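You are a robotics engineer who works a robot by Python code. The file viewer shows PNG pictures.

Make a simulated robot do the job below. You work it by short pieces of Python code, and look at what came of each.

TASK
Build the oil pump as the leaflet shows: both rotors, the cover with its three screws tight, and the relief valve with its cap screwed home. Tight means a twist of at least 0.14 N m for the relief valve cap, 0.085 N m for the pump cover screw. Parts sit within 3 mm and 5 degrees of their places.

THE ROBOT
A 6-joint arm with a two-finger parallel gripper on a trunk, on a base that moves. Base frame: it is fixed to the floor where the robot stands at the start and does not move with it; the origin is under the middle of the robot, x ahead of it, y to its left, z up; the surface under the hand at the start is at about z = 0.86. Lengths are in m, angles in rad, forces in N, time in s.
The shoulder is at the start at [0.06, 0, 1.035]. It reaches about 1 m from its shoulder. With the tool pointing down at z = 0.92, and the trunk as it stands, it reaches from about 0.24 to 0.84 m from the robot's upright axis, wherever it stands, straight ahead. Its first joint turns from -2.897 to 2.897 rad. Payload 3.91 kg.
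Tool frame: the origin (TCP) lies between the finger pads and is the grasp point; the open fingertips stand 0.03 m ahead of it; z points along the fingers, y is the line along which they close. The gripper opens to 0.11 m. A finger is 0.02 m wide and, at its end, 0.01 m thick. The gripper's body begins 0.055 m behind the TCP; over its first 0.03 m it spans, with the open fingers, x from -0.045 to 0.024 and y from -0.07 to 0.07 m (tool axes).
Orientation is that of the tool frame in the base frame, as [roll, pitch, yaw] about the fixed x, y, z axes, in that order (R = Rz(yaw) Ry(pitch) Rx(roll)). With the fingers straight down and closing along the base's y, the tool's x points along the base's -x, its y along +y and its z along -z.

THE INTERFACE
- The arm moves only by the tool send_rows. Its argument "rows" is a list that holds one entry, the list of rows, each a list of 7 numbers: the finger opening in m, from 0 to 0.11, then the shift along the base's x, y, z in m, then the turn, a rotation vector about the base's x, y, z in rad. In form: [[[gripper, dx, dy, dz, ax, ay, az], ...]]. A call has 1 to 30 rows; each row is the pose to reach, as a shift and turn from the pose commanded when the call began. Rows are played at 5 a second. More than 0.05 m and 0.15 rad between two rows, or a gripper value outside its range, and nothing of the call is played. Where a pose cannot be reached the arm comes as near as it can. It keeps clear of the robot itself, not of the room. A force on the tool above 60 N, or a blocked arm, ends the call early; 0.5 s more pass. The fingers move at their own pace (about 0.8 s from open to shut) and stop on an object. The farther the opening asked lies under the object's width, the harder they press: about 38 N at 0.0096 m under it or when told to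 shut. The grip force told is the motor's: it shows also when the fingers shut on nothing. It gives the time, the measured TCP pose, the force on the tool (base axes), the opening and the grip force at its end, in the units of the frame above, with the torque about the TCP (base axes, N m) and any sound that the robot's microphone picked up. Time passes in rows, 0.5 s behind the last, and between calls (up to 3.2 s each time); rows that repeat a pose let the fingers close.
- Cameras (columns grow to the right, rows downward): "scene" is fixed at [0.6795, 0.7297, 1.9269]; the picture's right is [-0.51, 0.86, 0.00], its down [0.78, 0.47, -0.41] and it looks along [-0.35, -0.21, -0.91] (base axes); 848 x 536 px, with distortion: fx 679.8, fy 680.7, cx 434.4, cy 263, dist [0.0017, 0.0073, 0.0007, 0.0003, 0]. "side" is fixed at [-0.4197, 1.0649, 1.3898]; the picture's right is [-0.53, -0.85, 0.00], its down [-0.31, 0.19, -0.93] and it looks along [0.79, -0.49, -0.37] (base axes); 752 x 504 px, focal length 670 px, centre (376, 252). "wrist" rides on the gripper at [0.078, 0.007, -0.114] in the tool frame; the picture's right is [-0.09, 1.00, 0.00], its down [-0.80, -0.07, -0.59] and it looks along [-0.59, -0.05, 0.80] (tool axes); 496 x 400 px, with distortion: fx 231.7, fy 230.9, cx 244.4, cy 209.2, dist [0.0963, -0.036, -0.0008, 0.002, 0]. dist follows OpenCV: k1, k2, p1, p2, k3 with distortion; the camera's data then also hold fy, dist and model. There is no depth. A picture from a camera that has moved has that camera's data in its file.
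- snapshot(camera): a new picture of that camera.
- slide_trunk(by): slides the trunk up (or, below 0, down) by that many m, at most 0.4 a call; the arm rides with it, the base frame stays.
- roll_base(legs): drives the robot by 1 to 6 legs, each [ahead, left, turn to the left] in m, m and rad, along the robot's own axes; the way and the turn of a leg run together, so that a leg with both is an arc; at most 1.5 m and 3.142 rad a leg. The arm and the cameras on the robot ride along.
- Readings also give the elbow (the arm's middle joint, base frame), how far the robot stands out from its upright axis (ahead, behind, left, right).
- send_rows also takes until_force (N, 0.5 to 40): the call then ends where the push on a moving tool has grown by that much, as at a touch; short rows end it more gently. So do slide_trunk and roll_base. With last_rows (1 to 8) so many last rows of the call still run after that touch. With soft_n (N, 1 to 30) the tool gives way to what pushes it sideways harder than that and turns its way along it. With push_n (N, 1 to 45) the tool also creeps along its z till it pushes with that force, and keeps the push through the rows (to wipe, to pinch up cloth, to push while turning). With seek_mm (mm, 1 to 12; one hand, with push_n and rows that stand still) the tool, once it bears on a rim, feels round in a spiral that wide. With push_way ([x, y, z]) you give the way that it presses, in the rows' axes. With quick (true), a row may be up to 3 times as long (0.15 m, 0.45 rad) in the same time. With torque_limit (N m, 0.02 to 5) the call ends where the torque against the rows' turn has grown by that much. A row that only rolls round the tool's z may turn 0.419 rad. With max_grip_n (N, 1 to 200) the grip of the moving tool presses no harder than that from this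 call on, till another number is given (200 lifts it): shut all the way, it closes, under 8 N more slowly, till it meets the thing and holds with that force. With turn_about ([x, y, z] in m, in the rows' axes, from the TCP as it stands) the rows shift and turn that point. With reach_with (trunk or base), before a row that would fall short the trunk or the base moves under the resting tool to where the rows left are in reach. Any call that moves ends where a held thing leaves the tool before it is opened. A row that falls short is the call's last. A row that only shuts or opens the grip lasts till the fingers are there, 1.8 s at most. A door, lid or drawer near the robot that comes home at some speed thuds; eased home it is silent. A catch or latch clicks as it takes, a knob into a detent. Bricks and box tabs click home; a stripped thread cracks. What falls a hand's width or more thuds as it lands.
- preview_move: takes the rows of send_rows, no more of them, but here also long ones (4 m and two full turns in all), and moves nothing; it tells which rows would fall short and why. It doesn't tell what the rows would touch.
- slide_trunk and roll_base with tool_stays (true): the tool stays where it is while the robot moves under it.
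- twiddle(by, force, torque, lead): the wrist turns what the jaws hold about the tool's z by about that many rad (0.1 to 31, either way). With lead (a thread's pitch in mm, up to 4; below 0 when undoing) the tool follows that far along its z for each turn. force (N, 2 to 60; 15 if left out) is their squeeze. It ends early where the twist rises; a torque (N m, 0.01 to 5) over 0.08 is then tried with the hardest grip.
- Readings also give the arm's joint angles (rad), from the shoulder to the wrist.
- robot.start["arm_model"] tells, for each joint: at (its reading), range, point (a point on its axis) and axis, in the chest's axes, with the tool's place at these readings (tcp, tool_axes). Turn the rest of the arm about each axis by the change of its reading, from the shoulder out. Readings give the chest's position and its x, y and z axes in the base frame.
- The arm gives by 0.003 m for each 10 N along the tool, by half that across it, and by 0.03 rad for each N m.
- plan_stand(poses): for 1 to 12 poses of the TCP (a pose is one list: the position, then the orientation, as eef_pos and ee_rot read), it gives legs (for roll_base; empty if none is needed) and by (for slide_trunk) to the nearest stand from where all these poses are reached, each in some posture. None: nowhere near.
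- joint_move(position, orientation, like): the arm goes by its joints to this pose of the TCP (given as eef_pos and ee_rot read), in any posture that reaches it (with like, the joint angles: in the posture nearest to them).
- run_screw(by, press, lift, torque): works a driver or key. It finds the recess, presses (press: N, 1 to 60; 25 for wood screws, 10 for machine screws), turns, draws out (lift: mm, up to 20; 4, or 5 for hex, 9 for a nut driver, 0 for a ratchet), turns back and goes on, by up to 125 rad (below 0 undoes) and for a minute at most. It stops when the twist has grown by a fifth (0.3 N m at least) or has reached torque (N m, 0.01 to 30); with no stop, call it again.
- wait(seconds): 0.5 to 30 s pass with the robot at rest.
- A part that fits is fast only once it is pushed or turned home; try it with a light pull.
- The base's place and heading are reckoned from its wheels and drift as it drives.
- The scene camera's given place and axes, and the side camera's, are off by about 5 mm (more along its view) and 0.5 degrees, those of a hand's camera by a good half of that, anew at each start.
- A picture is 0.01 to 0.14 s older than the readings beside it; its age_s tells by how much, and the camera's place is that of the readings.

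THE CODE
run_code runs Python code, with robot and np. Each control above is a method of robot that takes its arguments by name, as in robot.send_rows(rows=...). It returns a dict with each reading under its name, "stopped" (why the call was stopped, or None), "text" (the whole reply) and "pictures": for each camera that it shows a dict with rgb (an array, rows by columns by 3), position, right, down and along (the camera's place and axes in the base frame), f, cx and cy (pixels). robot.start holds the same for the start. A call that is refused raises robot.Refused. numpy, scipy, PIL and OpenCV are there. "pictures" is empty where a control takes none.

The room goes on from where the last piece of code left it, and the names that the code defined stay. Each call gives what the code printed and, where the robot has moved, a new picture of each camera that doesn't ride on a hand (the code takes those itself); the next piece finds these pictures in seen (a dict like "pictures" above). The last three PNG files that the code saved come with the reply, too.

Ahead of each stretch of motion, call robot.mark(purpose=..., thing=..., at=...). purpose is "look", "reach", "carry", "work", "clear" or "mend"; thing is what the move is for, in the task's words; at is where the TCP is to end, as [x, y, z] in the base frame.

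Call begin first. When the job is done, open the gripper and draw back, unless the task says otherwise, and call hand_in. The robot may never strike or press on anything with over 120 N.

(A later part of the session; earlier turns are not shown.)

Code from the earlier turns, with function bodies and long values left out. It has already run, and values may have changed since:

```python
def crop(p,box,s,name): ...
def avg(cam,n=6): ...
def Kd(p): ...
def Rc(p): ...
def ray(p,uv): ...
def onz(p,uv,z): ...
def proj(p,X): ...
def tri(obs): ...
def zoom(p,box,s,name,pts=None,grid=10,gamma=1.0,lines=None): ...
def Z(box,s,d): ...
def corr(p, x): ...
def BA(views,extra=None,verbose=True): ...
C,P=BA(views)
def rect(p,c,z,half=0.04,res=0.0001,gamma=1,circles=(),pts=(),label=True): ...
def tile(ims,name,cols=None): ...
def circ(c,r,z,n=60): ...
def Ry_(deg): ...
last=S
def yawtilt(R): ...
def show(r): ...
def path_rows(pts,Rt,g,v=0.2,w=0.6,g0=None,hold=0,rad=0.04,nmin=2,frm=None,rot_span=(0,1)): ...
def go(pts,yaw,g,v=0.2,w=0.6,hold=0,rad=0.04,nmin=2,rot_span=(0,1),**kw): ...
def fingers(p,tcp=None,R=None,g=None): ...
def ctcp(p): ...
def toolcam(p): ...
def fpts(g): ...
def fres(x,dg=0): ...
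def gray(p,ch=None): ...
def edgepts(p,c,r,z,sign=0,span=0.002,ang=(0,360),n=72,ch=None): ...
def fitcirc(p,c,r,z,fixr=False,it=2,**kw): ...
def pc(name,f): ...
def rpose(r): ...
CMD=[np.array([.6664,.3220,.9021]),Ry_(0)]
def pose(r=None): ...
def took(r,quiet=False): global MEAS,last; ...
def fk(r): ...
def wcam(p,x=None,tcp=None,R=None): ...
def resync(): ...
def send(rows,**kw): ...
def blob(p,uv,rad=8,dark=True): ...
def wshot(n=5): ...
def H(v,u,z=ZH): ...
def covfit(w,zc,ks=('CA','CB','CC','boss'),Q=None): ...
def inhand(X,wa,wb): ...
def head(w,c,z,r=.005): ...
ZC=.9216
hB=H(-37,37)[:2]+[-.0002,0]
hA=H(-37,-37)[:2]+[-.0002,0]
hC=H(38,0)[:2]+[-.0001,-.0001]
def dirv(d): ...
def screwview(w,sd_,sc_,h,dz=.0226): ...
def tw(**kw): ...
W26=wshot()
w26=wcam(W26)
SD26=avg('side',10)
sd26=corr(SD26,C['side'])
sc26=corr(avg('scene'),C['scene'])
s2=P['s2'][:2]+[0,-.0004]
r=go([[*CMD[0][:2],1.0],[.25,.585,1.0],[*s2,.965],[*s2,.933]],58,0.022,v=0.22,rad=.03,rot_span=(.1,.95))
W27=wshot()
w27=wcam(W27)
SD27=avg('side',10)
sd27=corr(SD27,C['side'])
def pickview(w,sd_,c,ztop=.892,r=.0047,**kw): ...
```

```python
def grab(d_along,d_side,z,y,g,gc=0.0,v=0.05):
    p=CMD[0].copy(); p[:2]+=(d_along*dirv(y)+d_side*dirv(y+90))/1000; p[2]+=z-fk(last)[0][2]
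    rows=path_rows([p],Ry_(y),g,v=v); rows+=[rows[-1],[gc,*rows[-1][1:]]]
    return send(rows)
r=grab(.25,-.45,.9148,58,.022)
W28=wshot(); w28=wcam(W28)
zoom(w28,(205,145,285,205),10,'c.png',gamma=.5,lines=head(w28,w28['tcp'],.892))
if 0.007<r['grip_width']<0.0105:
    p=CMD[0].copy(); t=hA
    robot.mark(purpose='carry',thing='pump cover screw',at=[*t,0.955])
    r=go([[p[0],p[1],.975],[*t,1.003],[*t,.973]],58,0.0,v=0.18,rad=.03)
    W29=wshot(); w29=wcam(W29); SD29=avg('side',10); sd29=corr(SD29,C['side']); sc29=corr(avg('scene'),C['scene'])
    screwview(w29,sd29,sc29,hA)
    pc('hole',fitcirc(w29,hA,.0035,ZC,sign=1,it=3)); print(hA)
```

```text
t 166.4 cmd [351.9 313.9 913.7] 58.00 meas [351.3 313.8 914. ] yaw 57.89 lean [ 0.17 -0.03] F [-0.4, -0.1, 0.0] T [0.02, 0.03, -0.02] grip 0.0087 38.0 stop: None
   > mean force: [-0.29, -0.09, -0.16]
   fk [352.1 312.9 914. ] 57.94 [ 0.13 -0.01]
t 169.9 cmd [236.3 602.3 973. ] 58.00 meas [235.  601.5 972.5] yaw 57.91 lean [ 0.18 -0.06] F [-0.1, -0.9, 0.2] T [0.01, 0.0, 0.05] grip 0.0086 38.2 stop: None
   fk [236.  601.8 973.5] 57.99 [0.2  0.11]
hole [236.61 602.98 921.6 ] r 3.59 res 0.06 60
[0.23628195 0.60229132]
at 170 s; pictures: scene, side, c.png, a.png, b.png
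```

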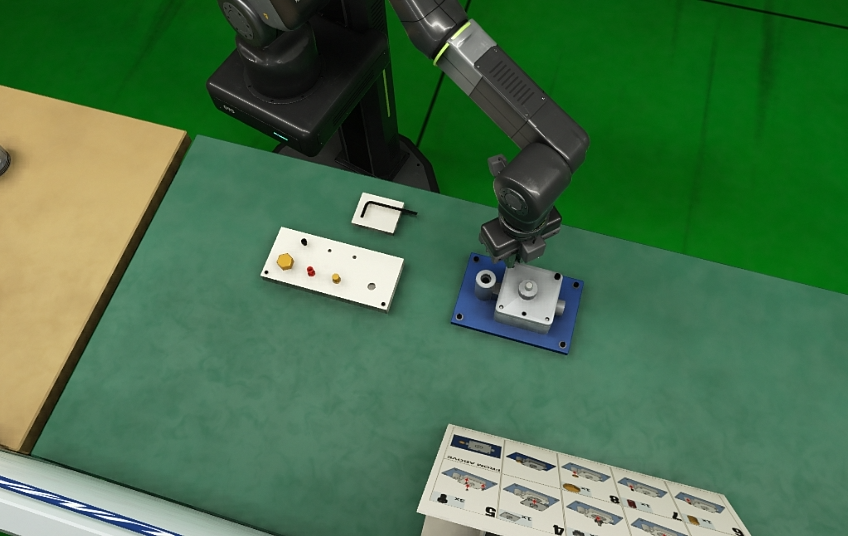

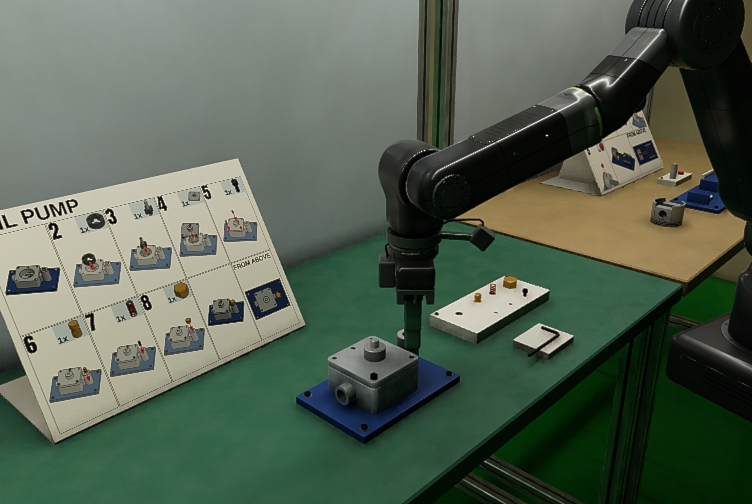

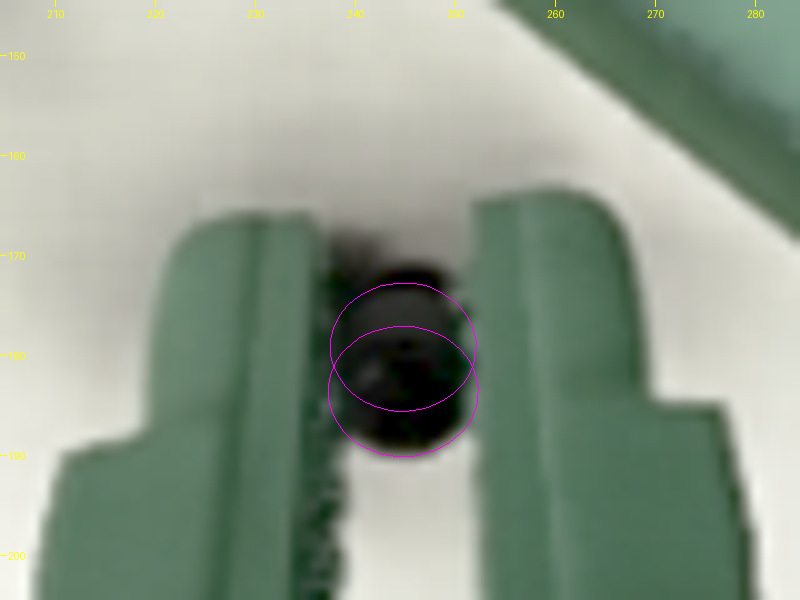

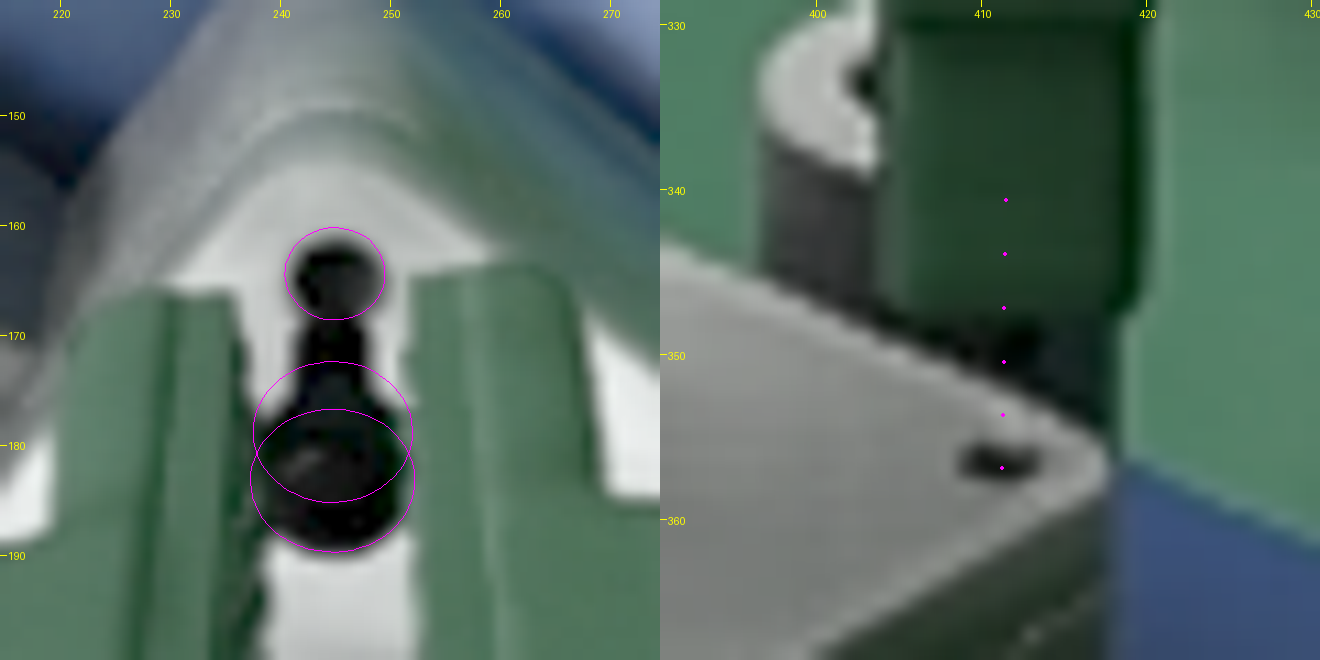

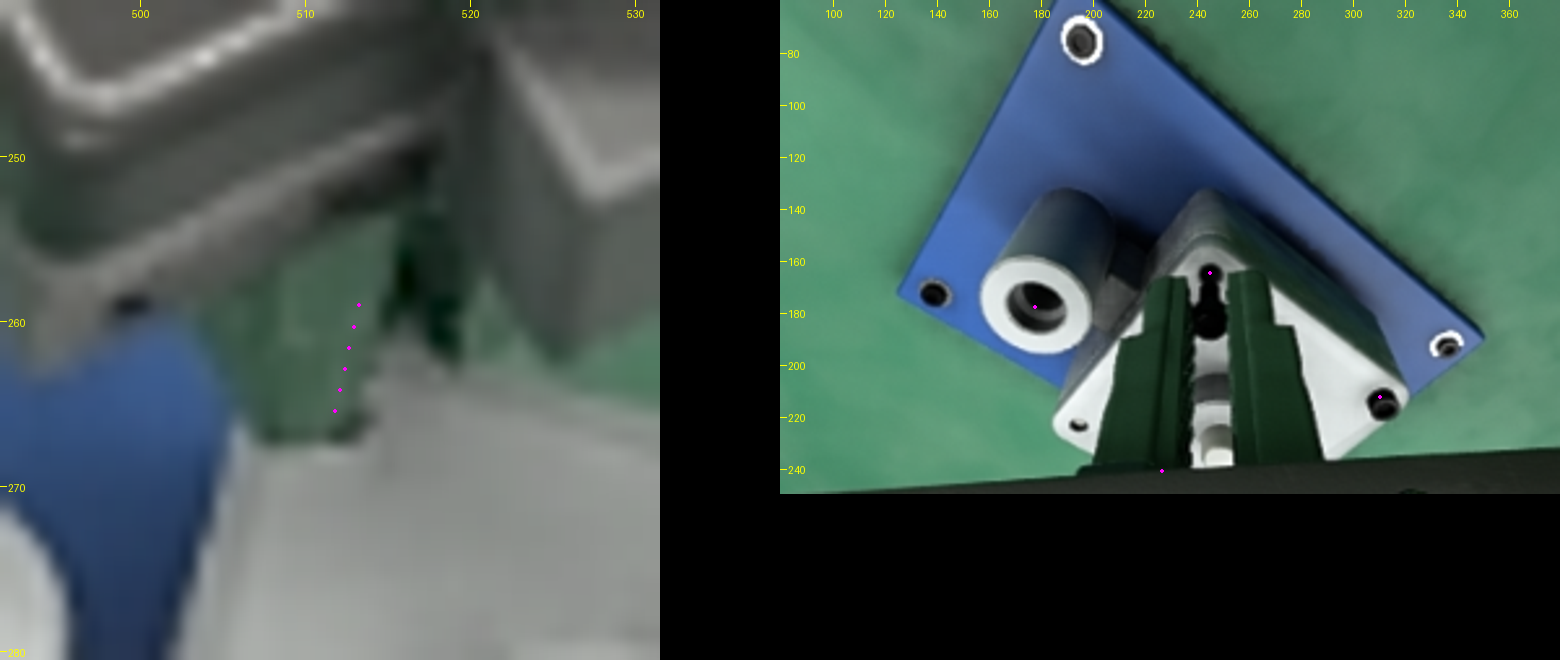

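```python
p=CMD[0].copy(); p[:2]+=0.0001*dirv(148)+0.0005*dirv(58)
r=go([[p[0],p[1],.968],[p[0],p[1],.950]],58,0.0,v=0.015,rad=.003,until_force=3)
z=fk(last)[0][2]
if r['stopped'] and .952<z<.956:
    robot.mark(purpose='work',thing='pump cover screw',at=list(CMD[0]))
    r=tw(by=30,lead=0.5,force=15,torque=0.12)
W30=wshot(); w30=wcam(W30); SD30=avg('side',10); sd30=corr(SD30,C['side']); sc30=corr(avg('scene'),C['scene'])
screwview(w30,sd30,sc30,hA)
```

```text
t 172.4 cmd [236.5 602.8 950. ] 58.00 meas [235.6 602.9 952. ] yaw 57.91 lean [ 0.21 -0.04] F [1.1, 1.1, -0.7] T [0.04, -0.05, -0.07] grip 0.0086 38.3 stop: stopped in row 10: the force on the tool changed by as much as was asked; the commanded pose now lies on the row's line, as far along as the tool got
   > stopped in row 10: the force on the tool changed by as much as was asked; the commanded pose now lies on the row's line, as far along as the tool got
   fk [236.1 602.  953.1] 57.99 [0.18 0.04]
   resync [235.9 602.3 952.7]
t 232.3 cmd [235.9 602.3 952.7] 57.95 meas [236.3 603.2 951.9] yaw 92.57 lean [ 0.1  -0.38] F [0.1, 0.0, 0.4] T [0.04, 0.02, -0.04] grip 0.0169 0.1 stop: None
   > mean force: [-0.64, -0.56, -0.28]
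   > fingers rolled: 19.303
   > strokes: 11
   fk [236.2 602.3 952.9] 92.65 [ 0.12 -0.29] [-1.391, 0.908, 0.0, 1.045, -0.003, 1.192, -0.225]
at 232 s; pictures: scene, side, a.png, b.png
```

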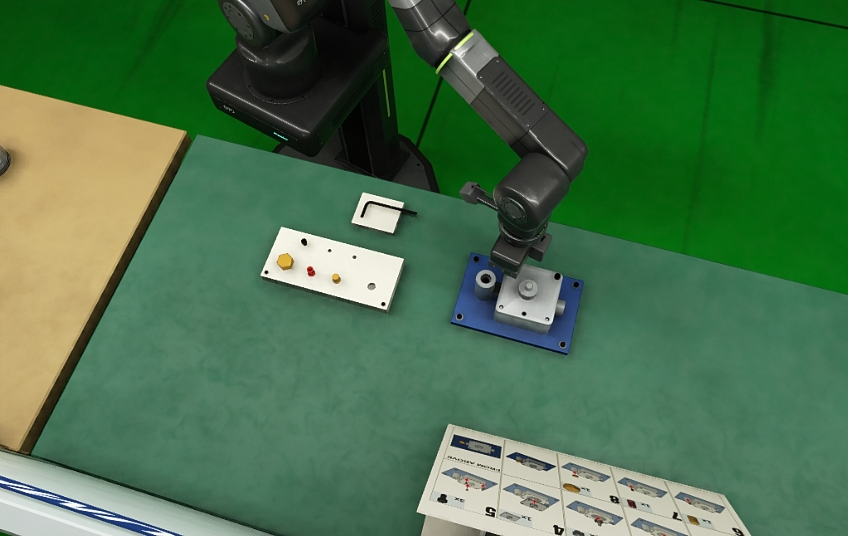

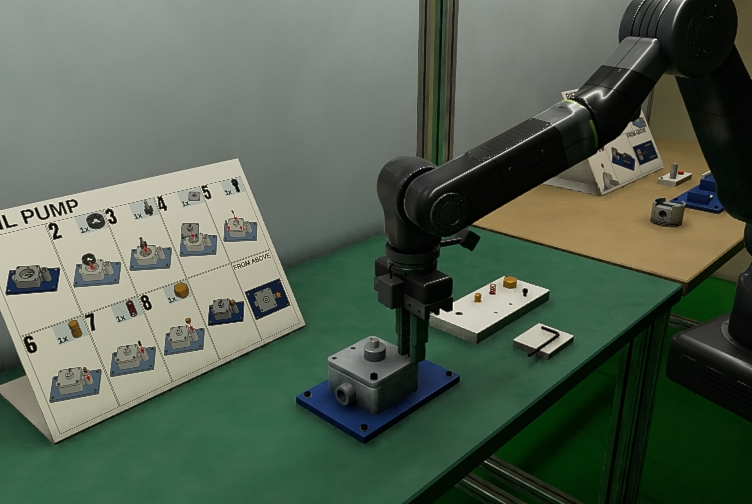

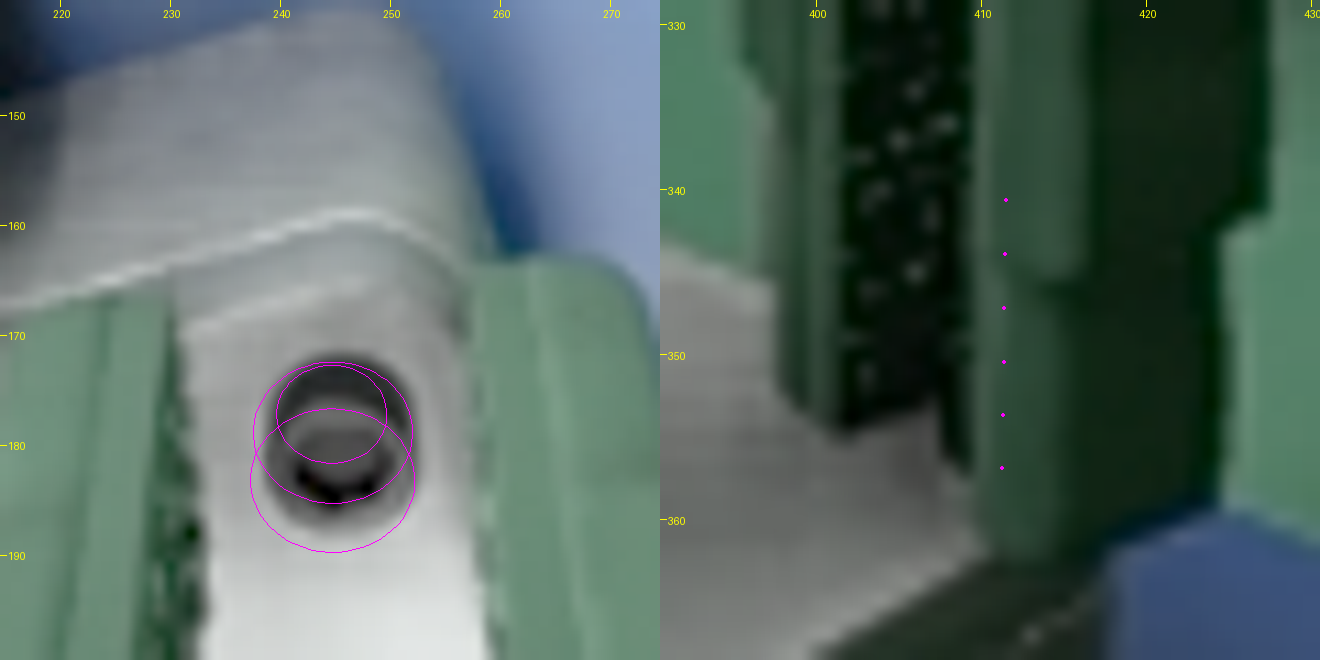

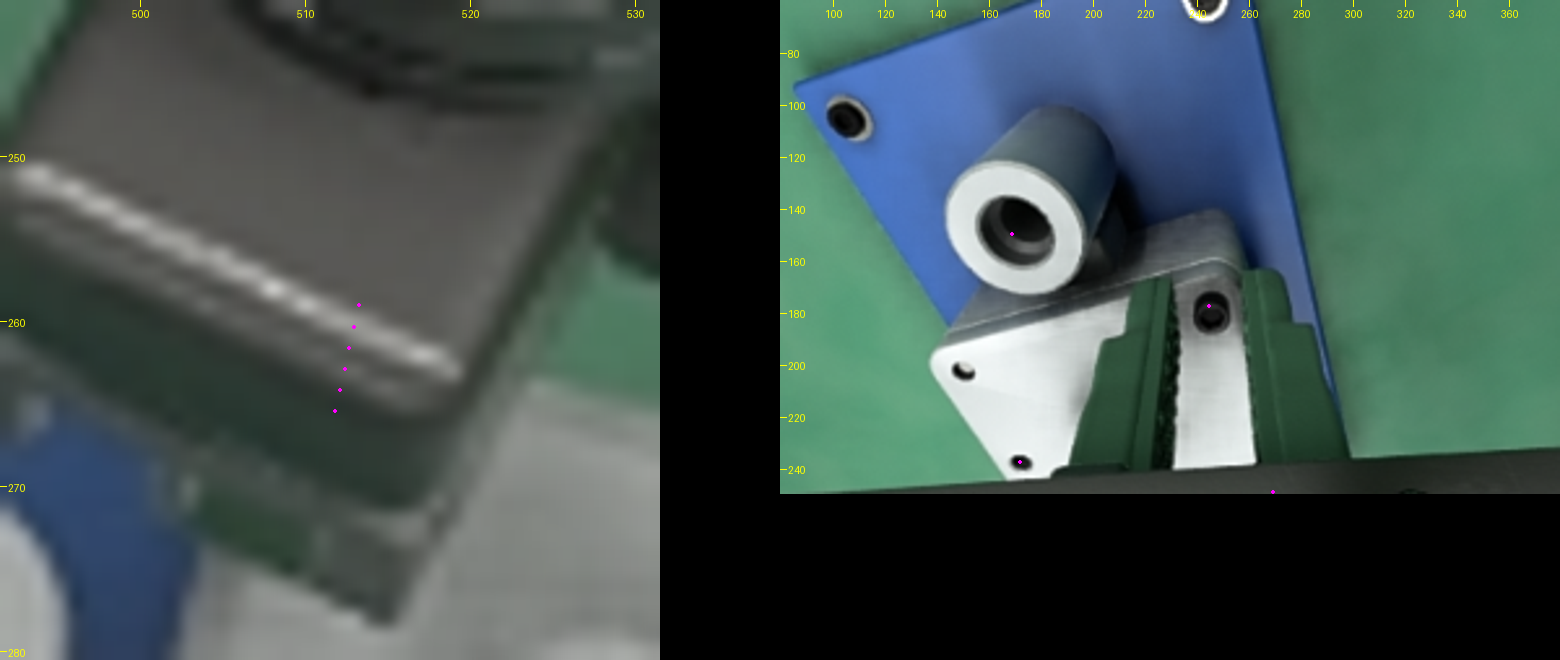

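```python
r=tw(by=12,lead=0.5,force=15,torque=0.12)
W31=wshot(); w31=wcam(W31); SD31=avg('side',10); sd31=corr(SD31,C['side']); sc31=corr(avg('scene'),C['scene'])
screwview(w31,sd31,sc31,hA)
```

```text
t 267.0 cmd [236.2 602.6 952.6] 92.61 meas [235.6 603.3 952.5] yaw 160.25 lean [ 0.39 -1.27] F [0.1, 0.5, 1.2] T [0.02, 0.0, 0.01] grip 0.0157 0.0 stop: the twist at the wrist rose to the torque asked for
   > mean force: [-0.02, 0.03, -0.5]
   > fingers rolled: 8.221
   > strokes: 7
   > stopped: the twist at the wrist rose to the torque asked for
   fk [235.  602.1 953.4] 160.40 [ 0.33 -1.26] [-1.395, 0.913, 0.0, 1.035, -0.01, 1.213, -1.401]
at 267 s; pictures: scene, side, a.png, b.png
```

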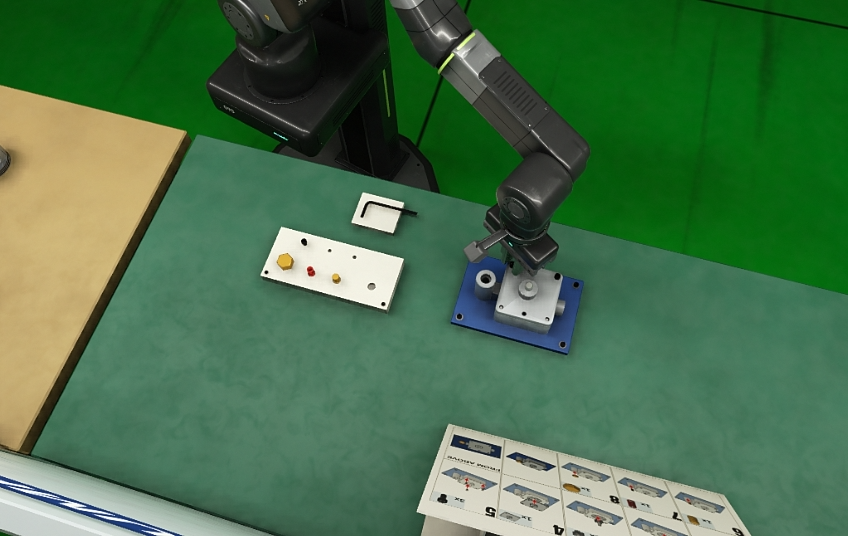

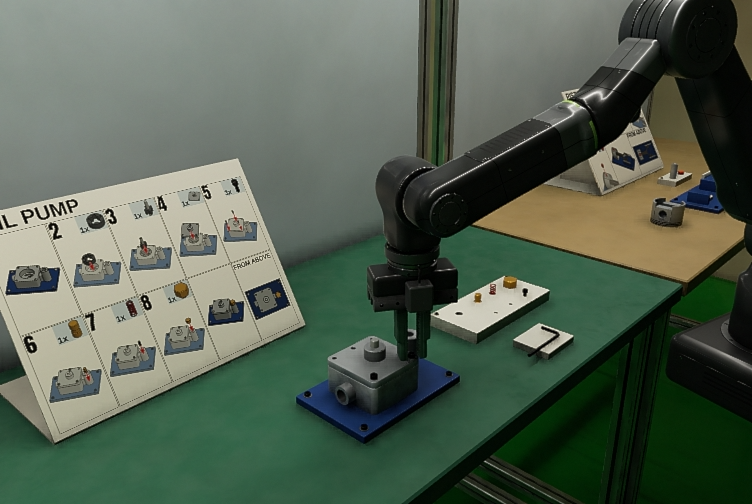

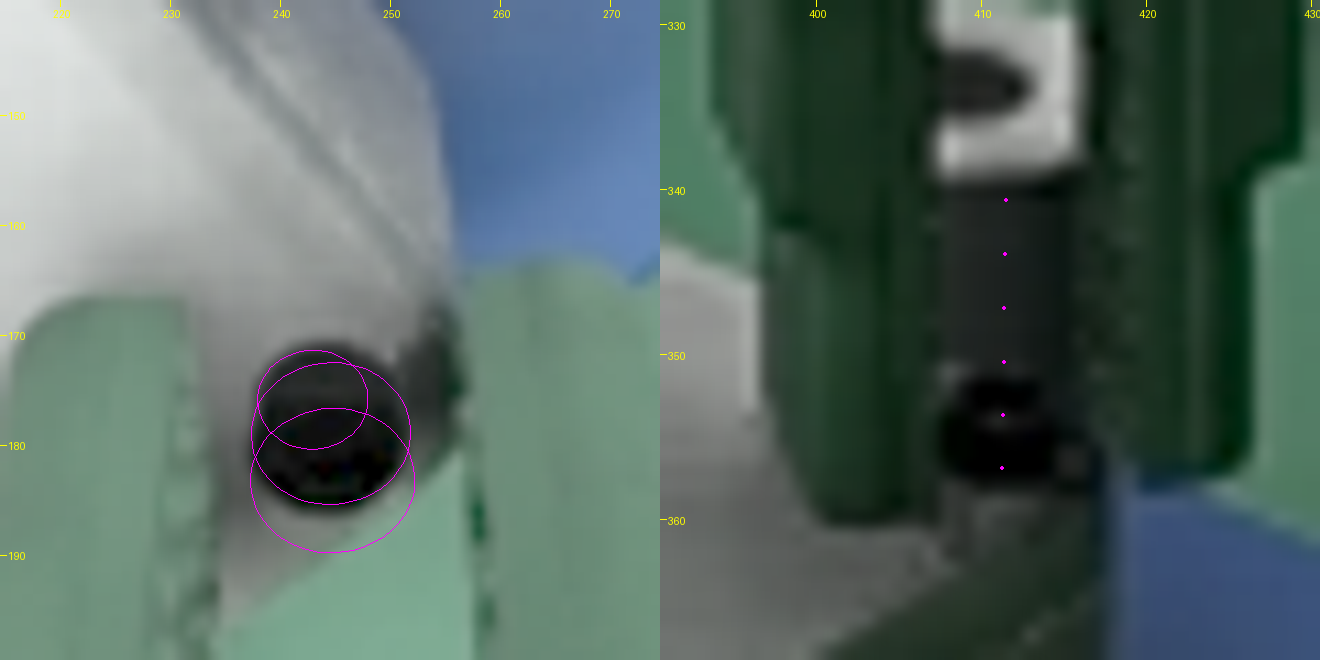

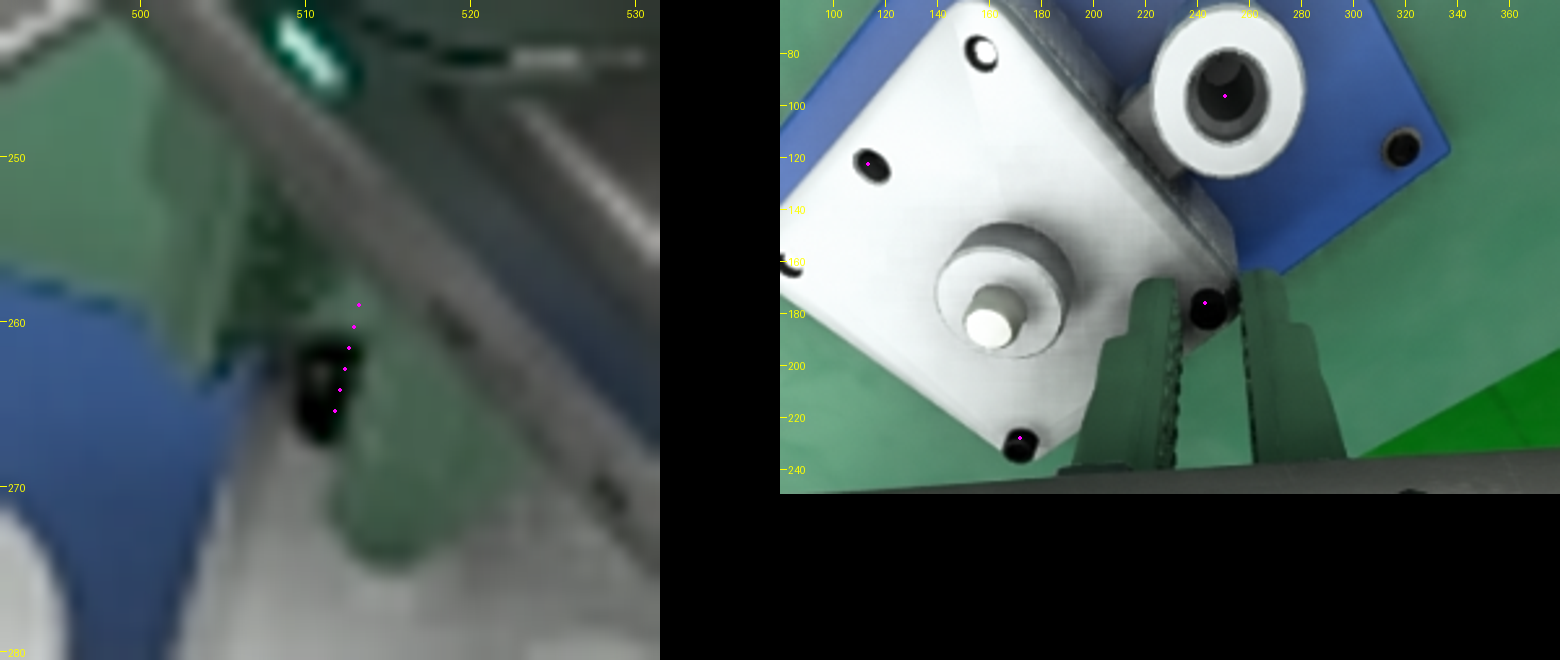

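```python
s1=P['s1'][:2]+[0.0002,-.0002]
robot.mark(purpose='reach',thing='pump cover screw',at=[*s1,0.915])
r=go([[*CMD[0][:2],.995],[*s1,.965],[*s1,.933]],58,0.022,v=0.22,w=.7,rad=.03,rot_span=(.04,.98))
W32=wshot(); w32=wcam(W32); SD32=avg('side',10); sd32=corr(SD32,C['side'])
f=pickview(w32,sd32,s1)
zoom(sd32,(320,320,430,400),11,'b.png',gamma=.7,pts=proj(sd32,[[*h,ZC+z] for h in(hA,hB) for z in(0,.006)]))
zoom(w32,(140,130,360,250),6,'c.png',gamma=.8)
```

```text
t 271.1 cmd [362.8 270.4 933. ] 58.00 meas [363.3 271.  933.1] yaw 57.91 lean [ 0.05 -0.11] F [-0.1, -0.7, 0.5] T [-0.02, 0.0, 0.01] grip 0.0215 0.1 stop: None
   fk [363.6 270.2 932.4] 57.99 [ 0.01 -0.15]
top [362.35 270.03 892.  ] r 4.73 res 0.05 72
offset [ -1.27  -0.08 -14.42] along/side [-0.74  1.03]
at 271 s; pictures: scene, side, a.png, b.png, c.png
```

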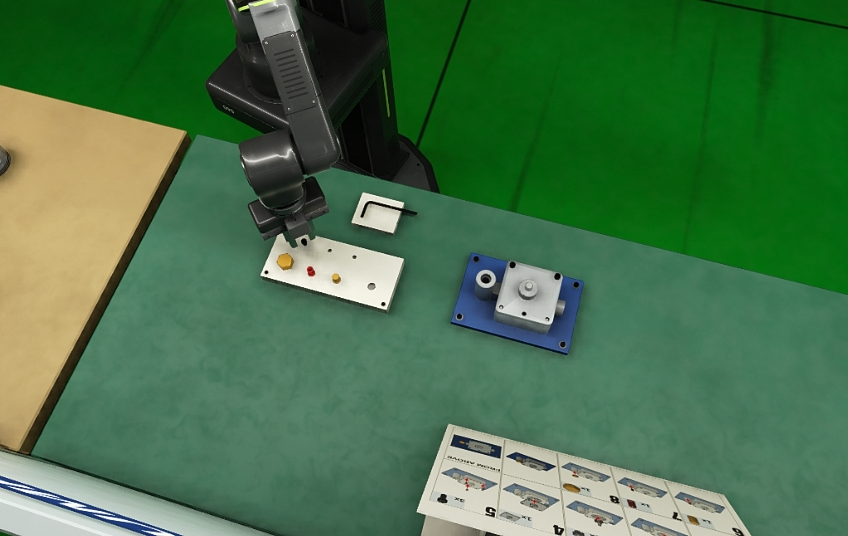

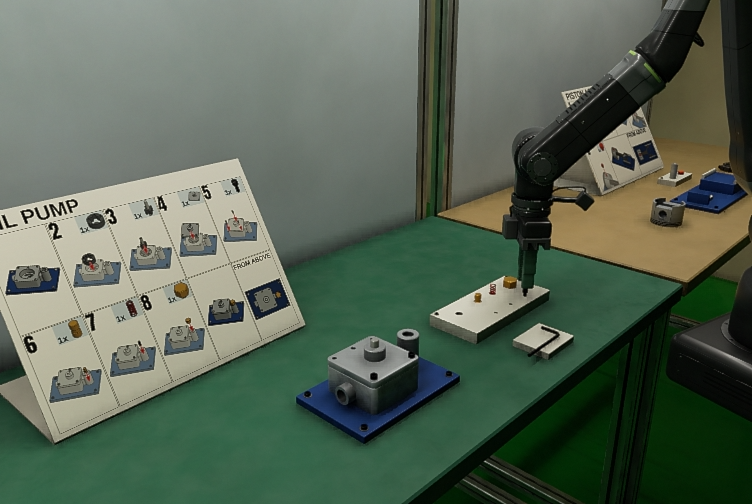

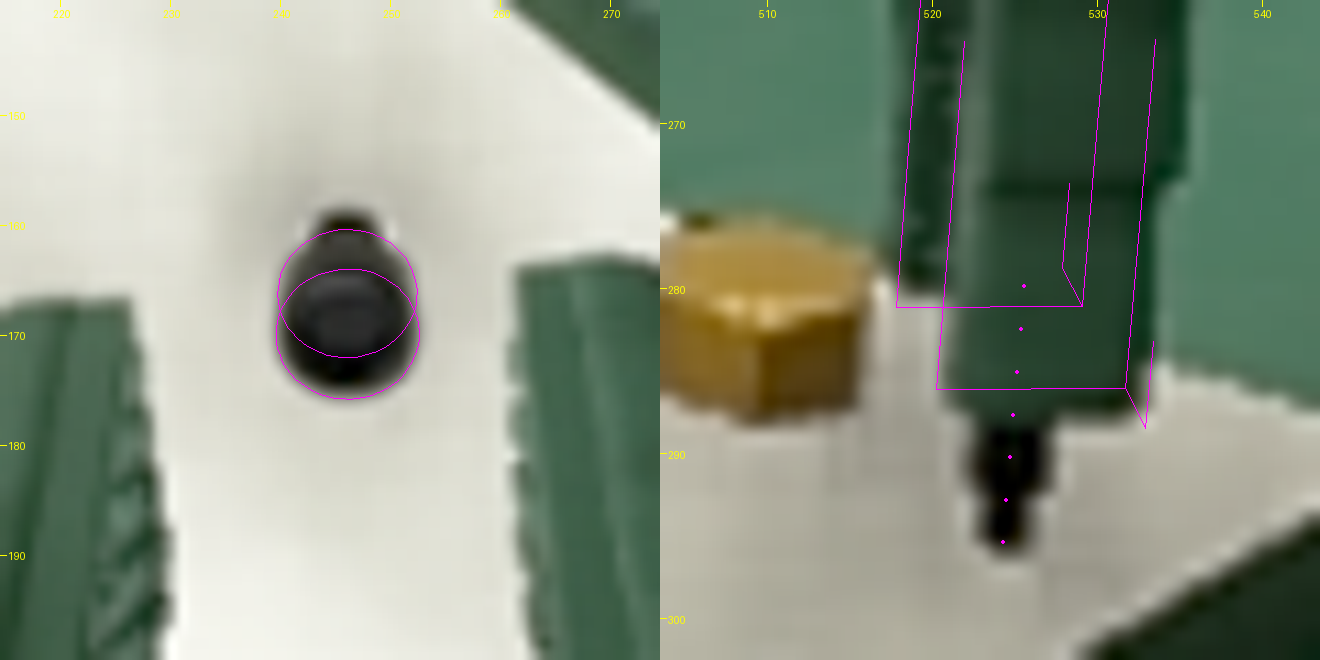

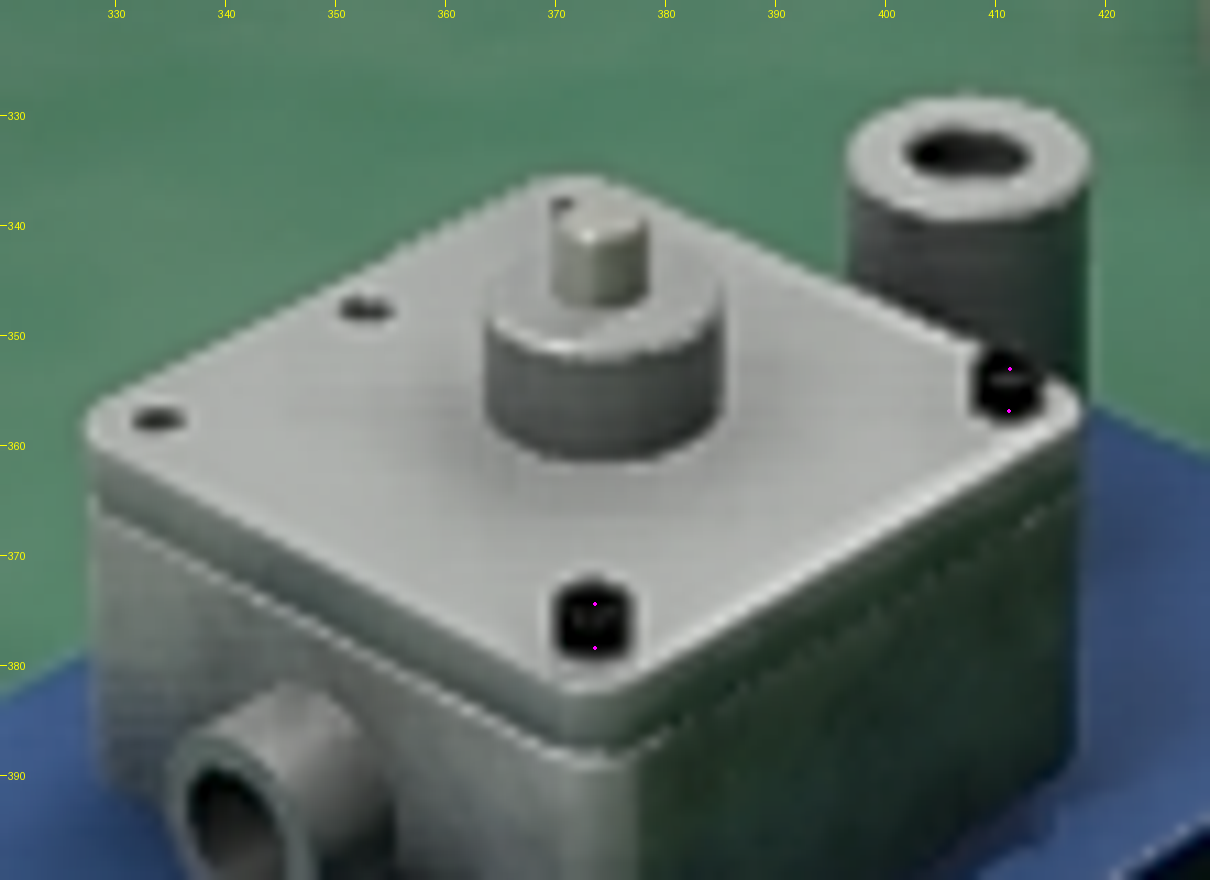

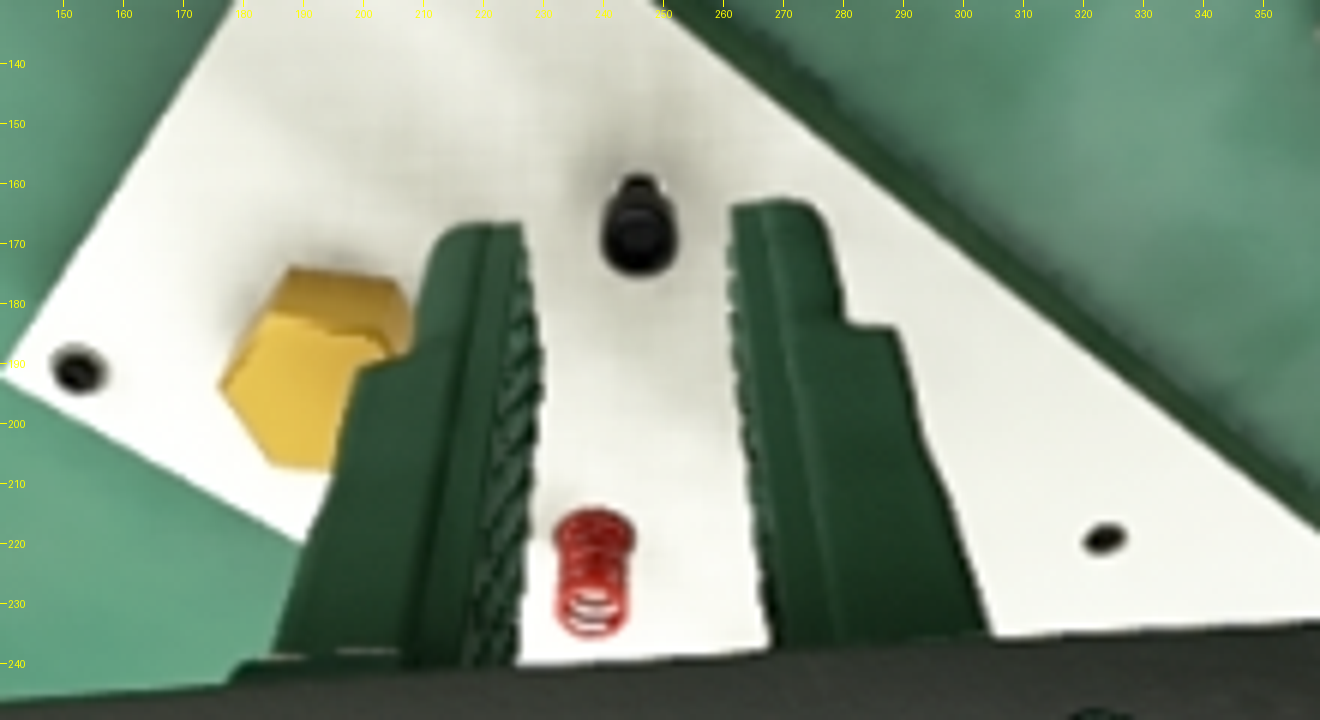

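```python
r=grab(-.6,.9,.9145,58,.0215)
W33=wshot(); w33=wcam(W33)
zoom(w33,(205,145,285,205),10,'c.png',gamma=.5,lines=head(w33,w33['tcp'],.892))
if 0.007<r['grip_width']<0.0105:
    p=CMD[0].copy(); t=hC
    robot.mark(purpose='carry',thing='pump cover screw',at=[*t,0.955])
    r=go([[p[0],p[1],.975],[*t,1.003],[*t,.973]],58,0.0,v=0.18,rad=.03)
    W34=wshot(); w34=wcam(W34); SD34=avg('side',10); sd34=corr(SD34,C['side']); sc34=corr(avg('scene'),C['scene'])
    screwview(w34,sd34,sc34,hC)
    pc('hole',fitcirc(w34,hC,.0035,ZC,sign=1,it=3)); print(hC)
```

```text
t 272.6 cmd [361.7 270.3 915.1] 58.00 meas [362.1 271.3 913.7] yaw 57.97 lean [-0.   -0.28] F [-0.3, 0.2, -0.1] T [0.04, -0.02, 0.0] grip 0.0086 37.7 stop: None
   > mean force: [0.17, 0.29, -0.36]
   fk [362.8 270.5 914.6] 57.94 [-0.06 -0.23]
t 276.5 cmd [299.7 656.8 973. ] 58.00 meas [300.3 658.  972.1] yaw 57.99 lean [ 0.05 -0.27] F [0.4, 0.5, -0.1] T [-0.01, 0.01, 0.01] grip 0.0086 37.6 stop: None
   fk [301.5 656.8 973.1] 58.00 [ 0.06 -0.25]
hole [300.65 656.9  921.6 ] r 3.57 res 0.15 62
[0.29968129 0.65684654]
at 277 s; pictures: scene, side, c.png, a.png, b.png
```

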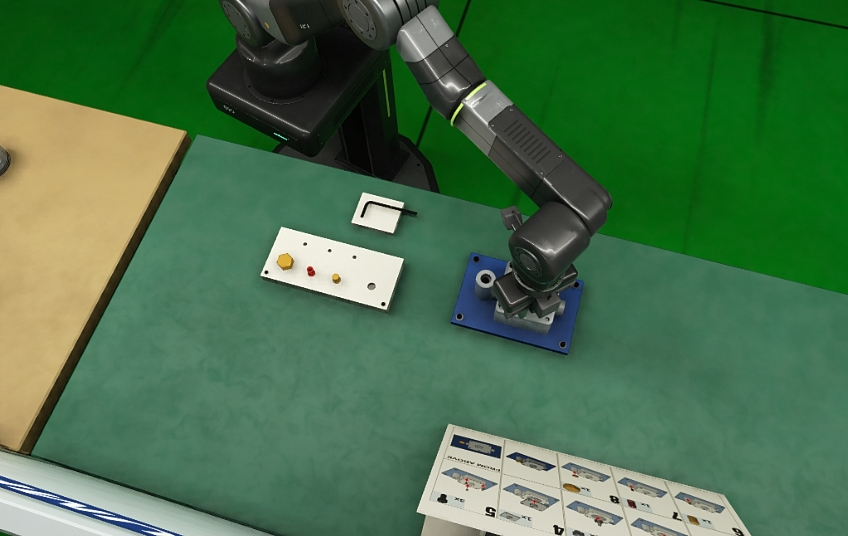

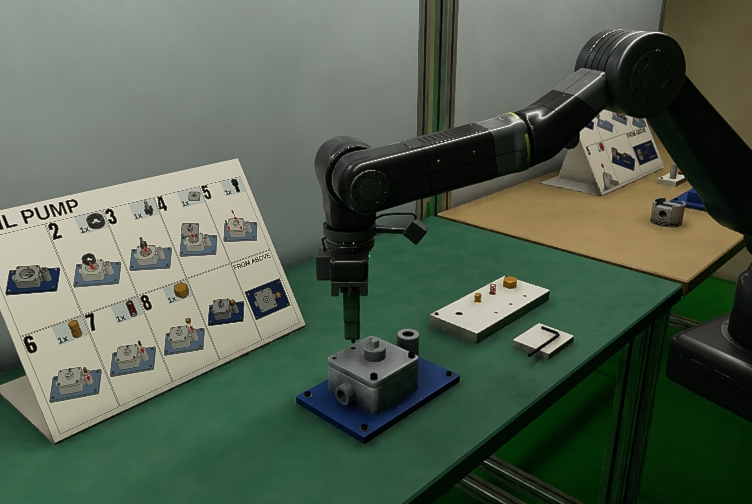

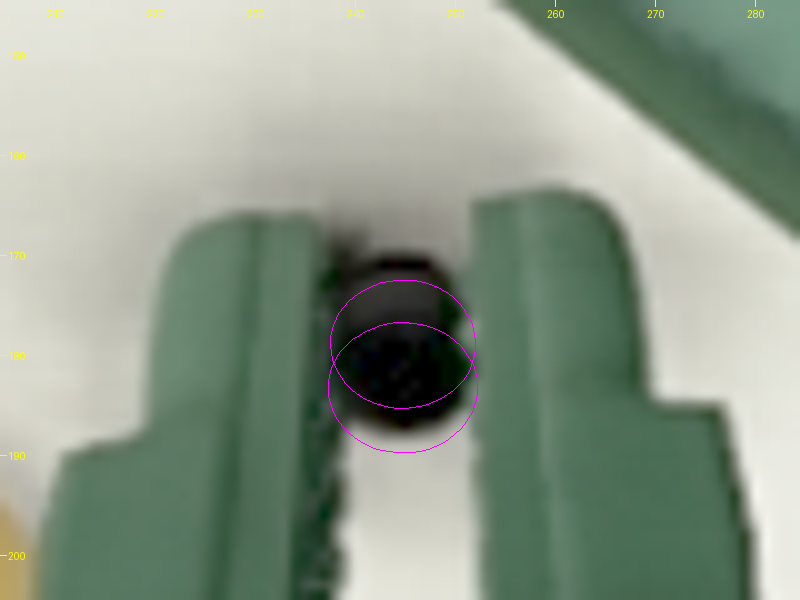

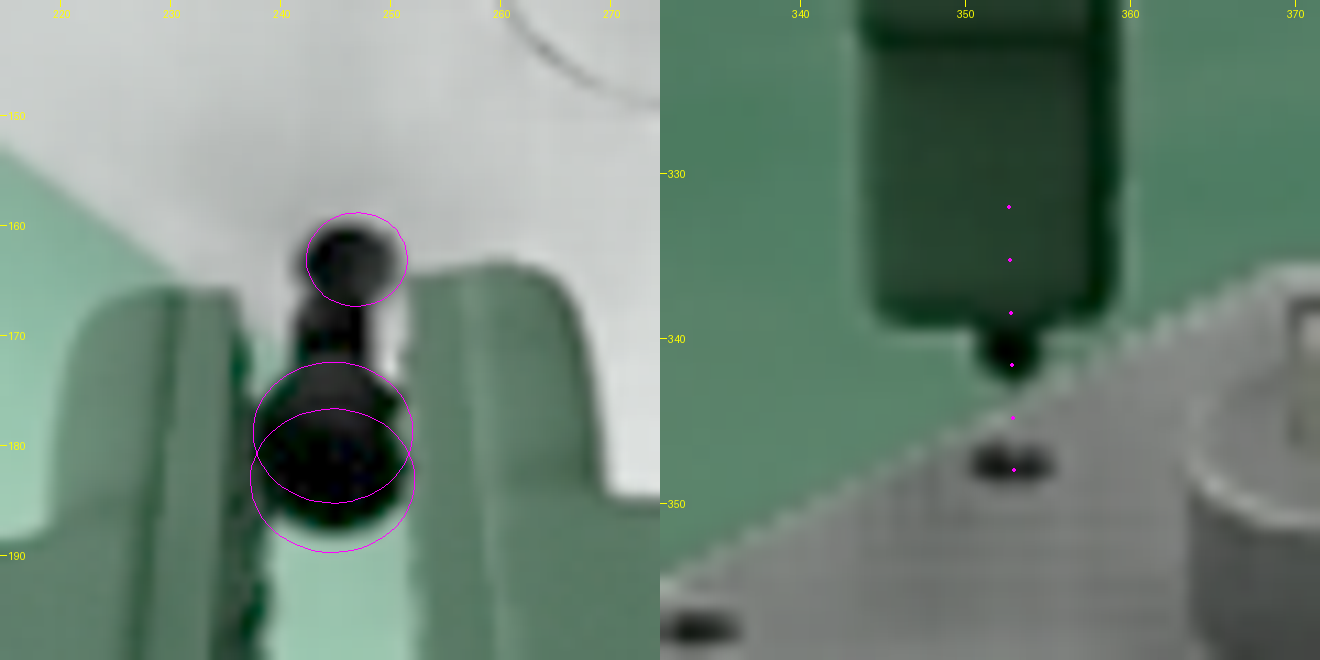

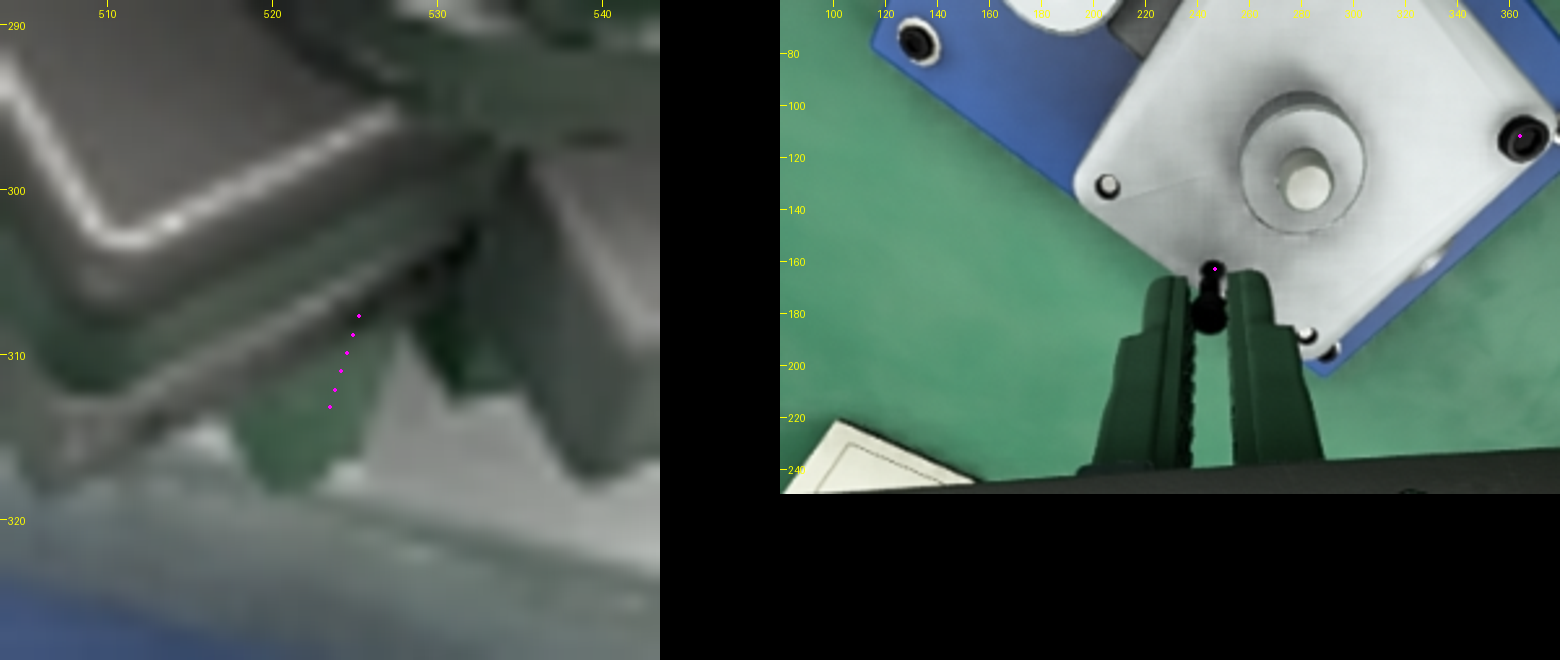

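```python
p=CMD[0].copy(); p[:2]+=0.00085*dirv(148)-0.0001*dirv(58)
r=go([[p[0],p[1],.968],[p[0],p[1],.950]],58,0.0,v=0.015,rad=.003,until_force=3)
z=fk(last)[0][2]
if r['stopped'] and .952<z<.9565:
    robot.mark(purpose='work',thing='pump cover screw',at=[*hC,z])
    e=.0013; rows=[]
    for a in np.linspace(0,-110,15)[1:]:
        rows.append([0.0,*(e*(dirv(58+a)-dirv(58))),-.0005*a/-110,0,0,np.radians(a)])
    r=send(rows,torque_limit=0.12)
    if not r['stopped']:
        d=-e*dirv(-52); rows=[[0.0165,0,0,0,0,0,0],[0.0165,*d,0,0,0,0.14]]+[[0.0165,*d,0,0,0,a] for a in np.linspace(.14,np.radians(110),6)[1:]]
        r=send(rows)
W35=wshot(); w35=wcam(W35); SD35=avg('side',10); sd35=corr(SD35,C['side']); sc35=corr(avg('scene'),C['scene'])
screwview(w35,sd35,sc35,hC)
```

```text
t 279.0 cmd [298.9 657.2 950. ] 58.00 meas [300.  657.6 953. ] yaw 57.94 lean [ 0.01 -0.23] F [0.6, 0.6, -0.1] T [0.02, -0.04, 0.01] grip 0.0086 38.0 stop: stopped in row 10: the force on the tool changed by as much as was asked; the commanded pose now lies on the row's line, as far along as the tool got
   > stopped in row 10: the force on the tool changed by as much as was asked; the commanded pose now lies on the row's line, as far along as the tool got
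   fk [300.3 657.4 953.9] 58.12 [ 0.07 -0.2 ]
   resync [300.2 657.5 953.6]
t 282.1 cmd [300.3 655.4 953.1] -51.97 meas [299.8 657.2 953. ] yaw -52.25 lean [-0.08 -0.2 ] F [1.3, 2.9, -0.1] T [0.04, -0.01, 0.0] grip 0.0086 37.4 stop: None
   fk [301.2 656.  954.4] -52.25 [-0.02 -0.07]
t 284.3 cmd [299.5 656.4 953.1] 58.03 meas [298.5 657.4 953. ] yaw 58.12 lean [ 0.2  -0.12] F [-0.3, -0.4, 0.2] T [0.02, -0.05, -0.03] grip 0.0168 0.1 stop: None
   fk [298.6 655.8 953.5] 58.25 [ 0.15 -0.15]
at 284 s; pictures: scene, side, a.png, b.png
```

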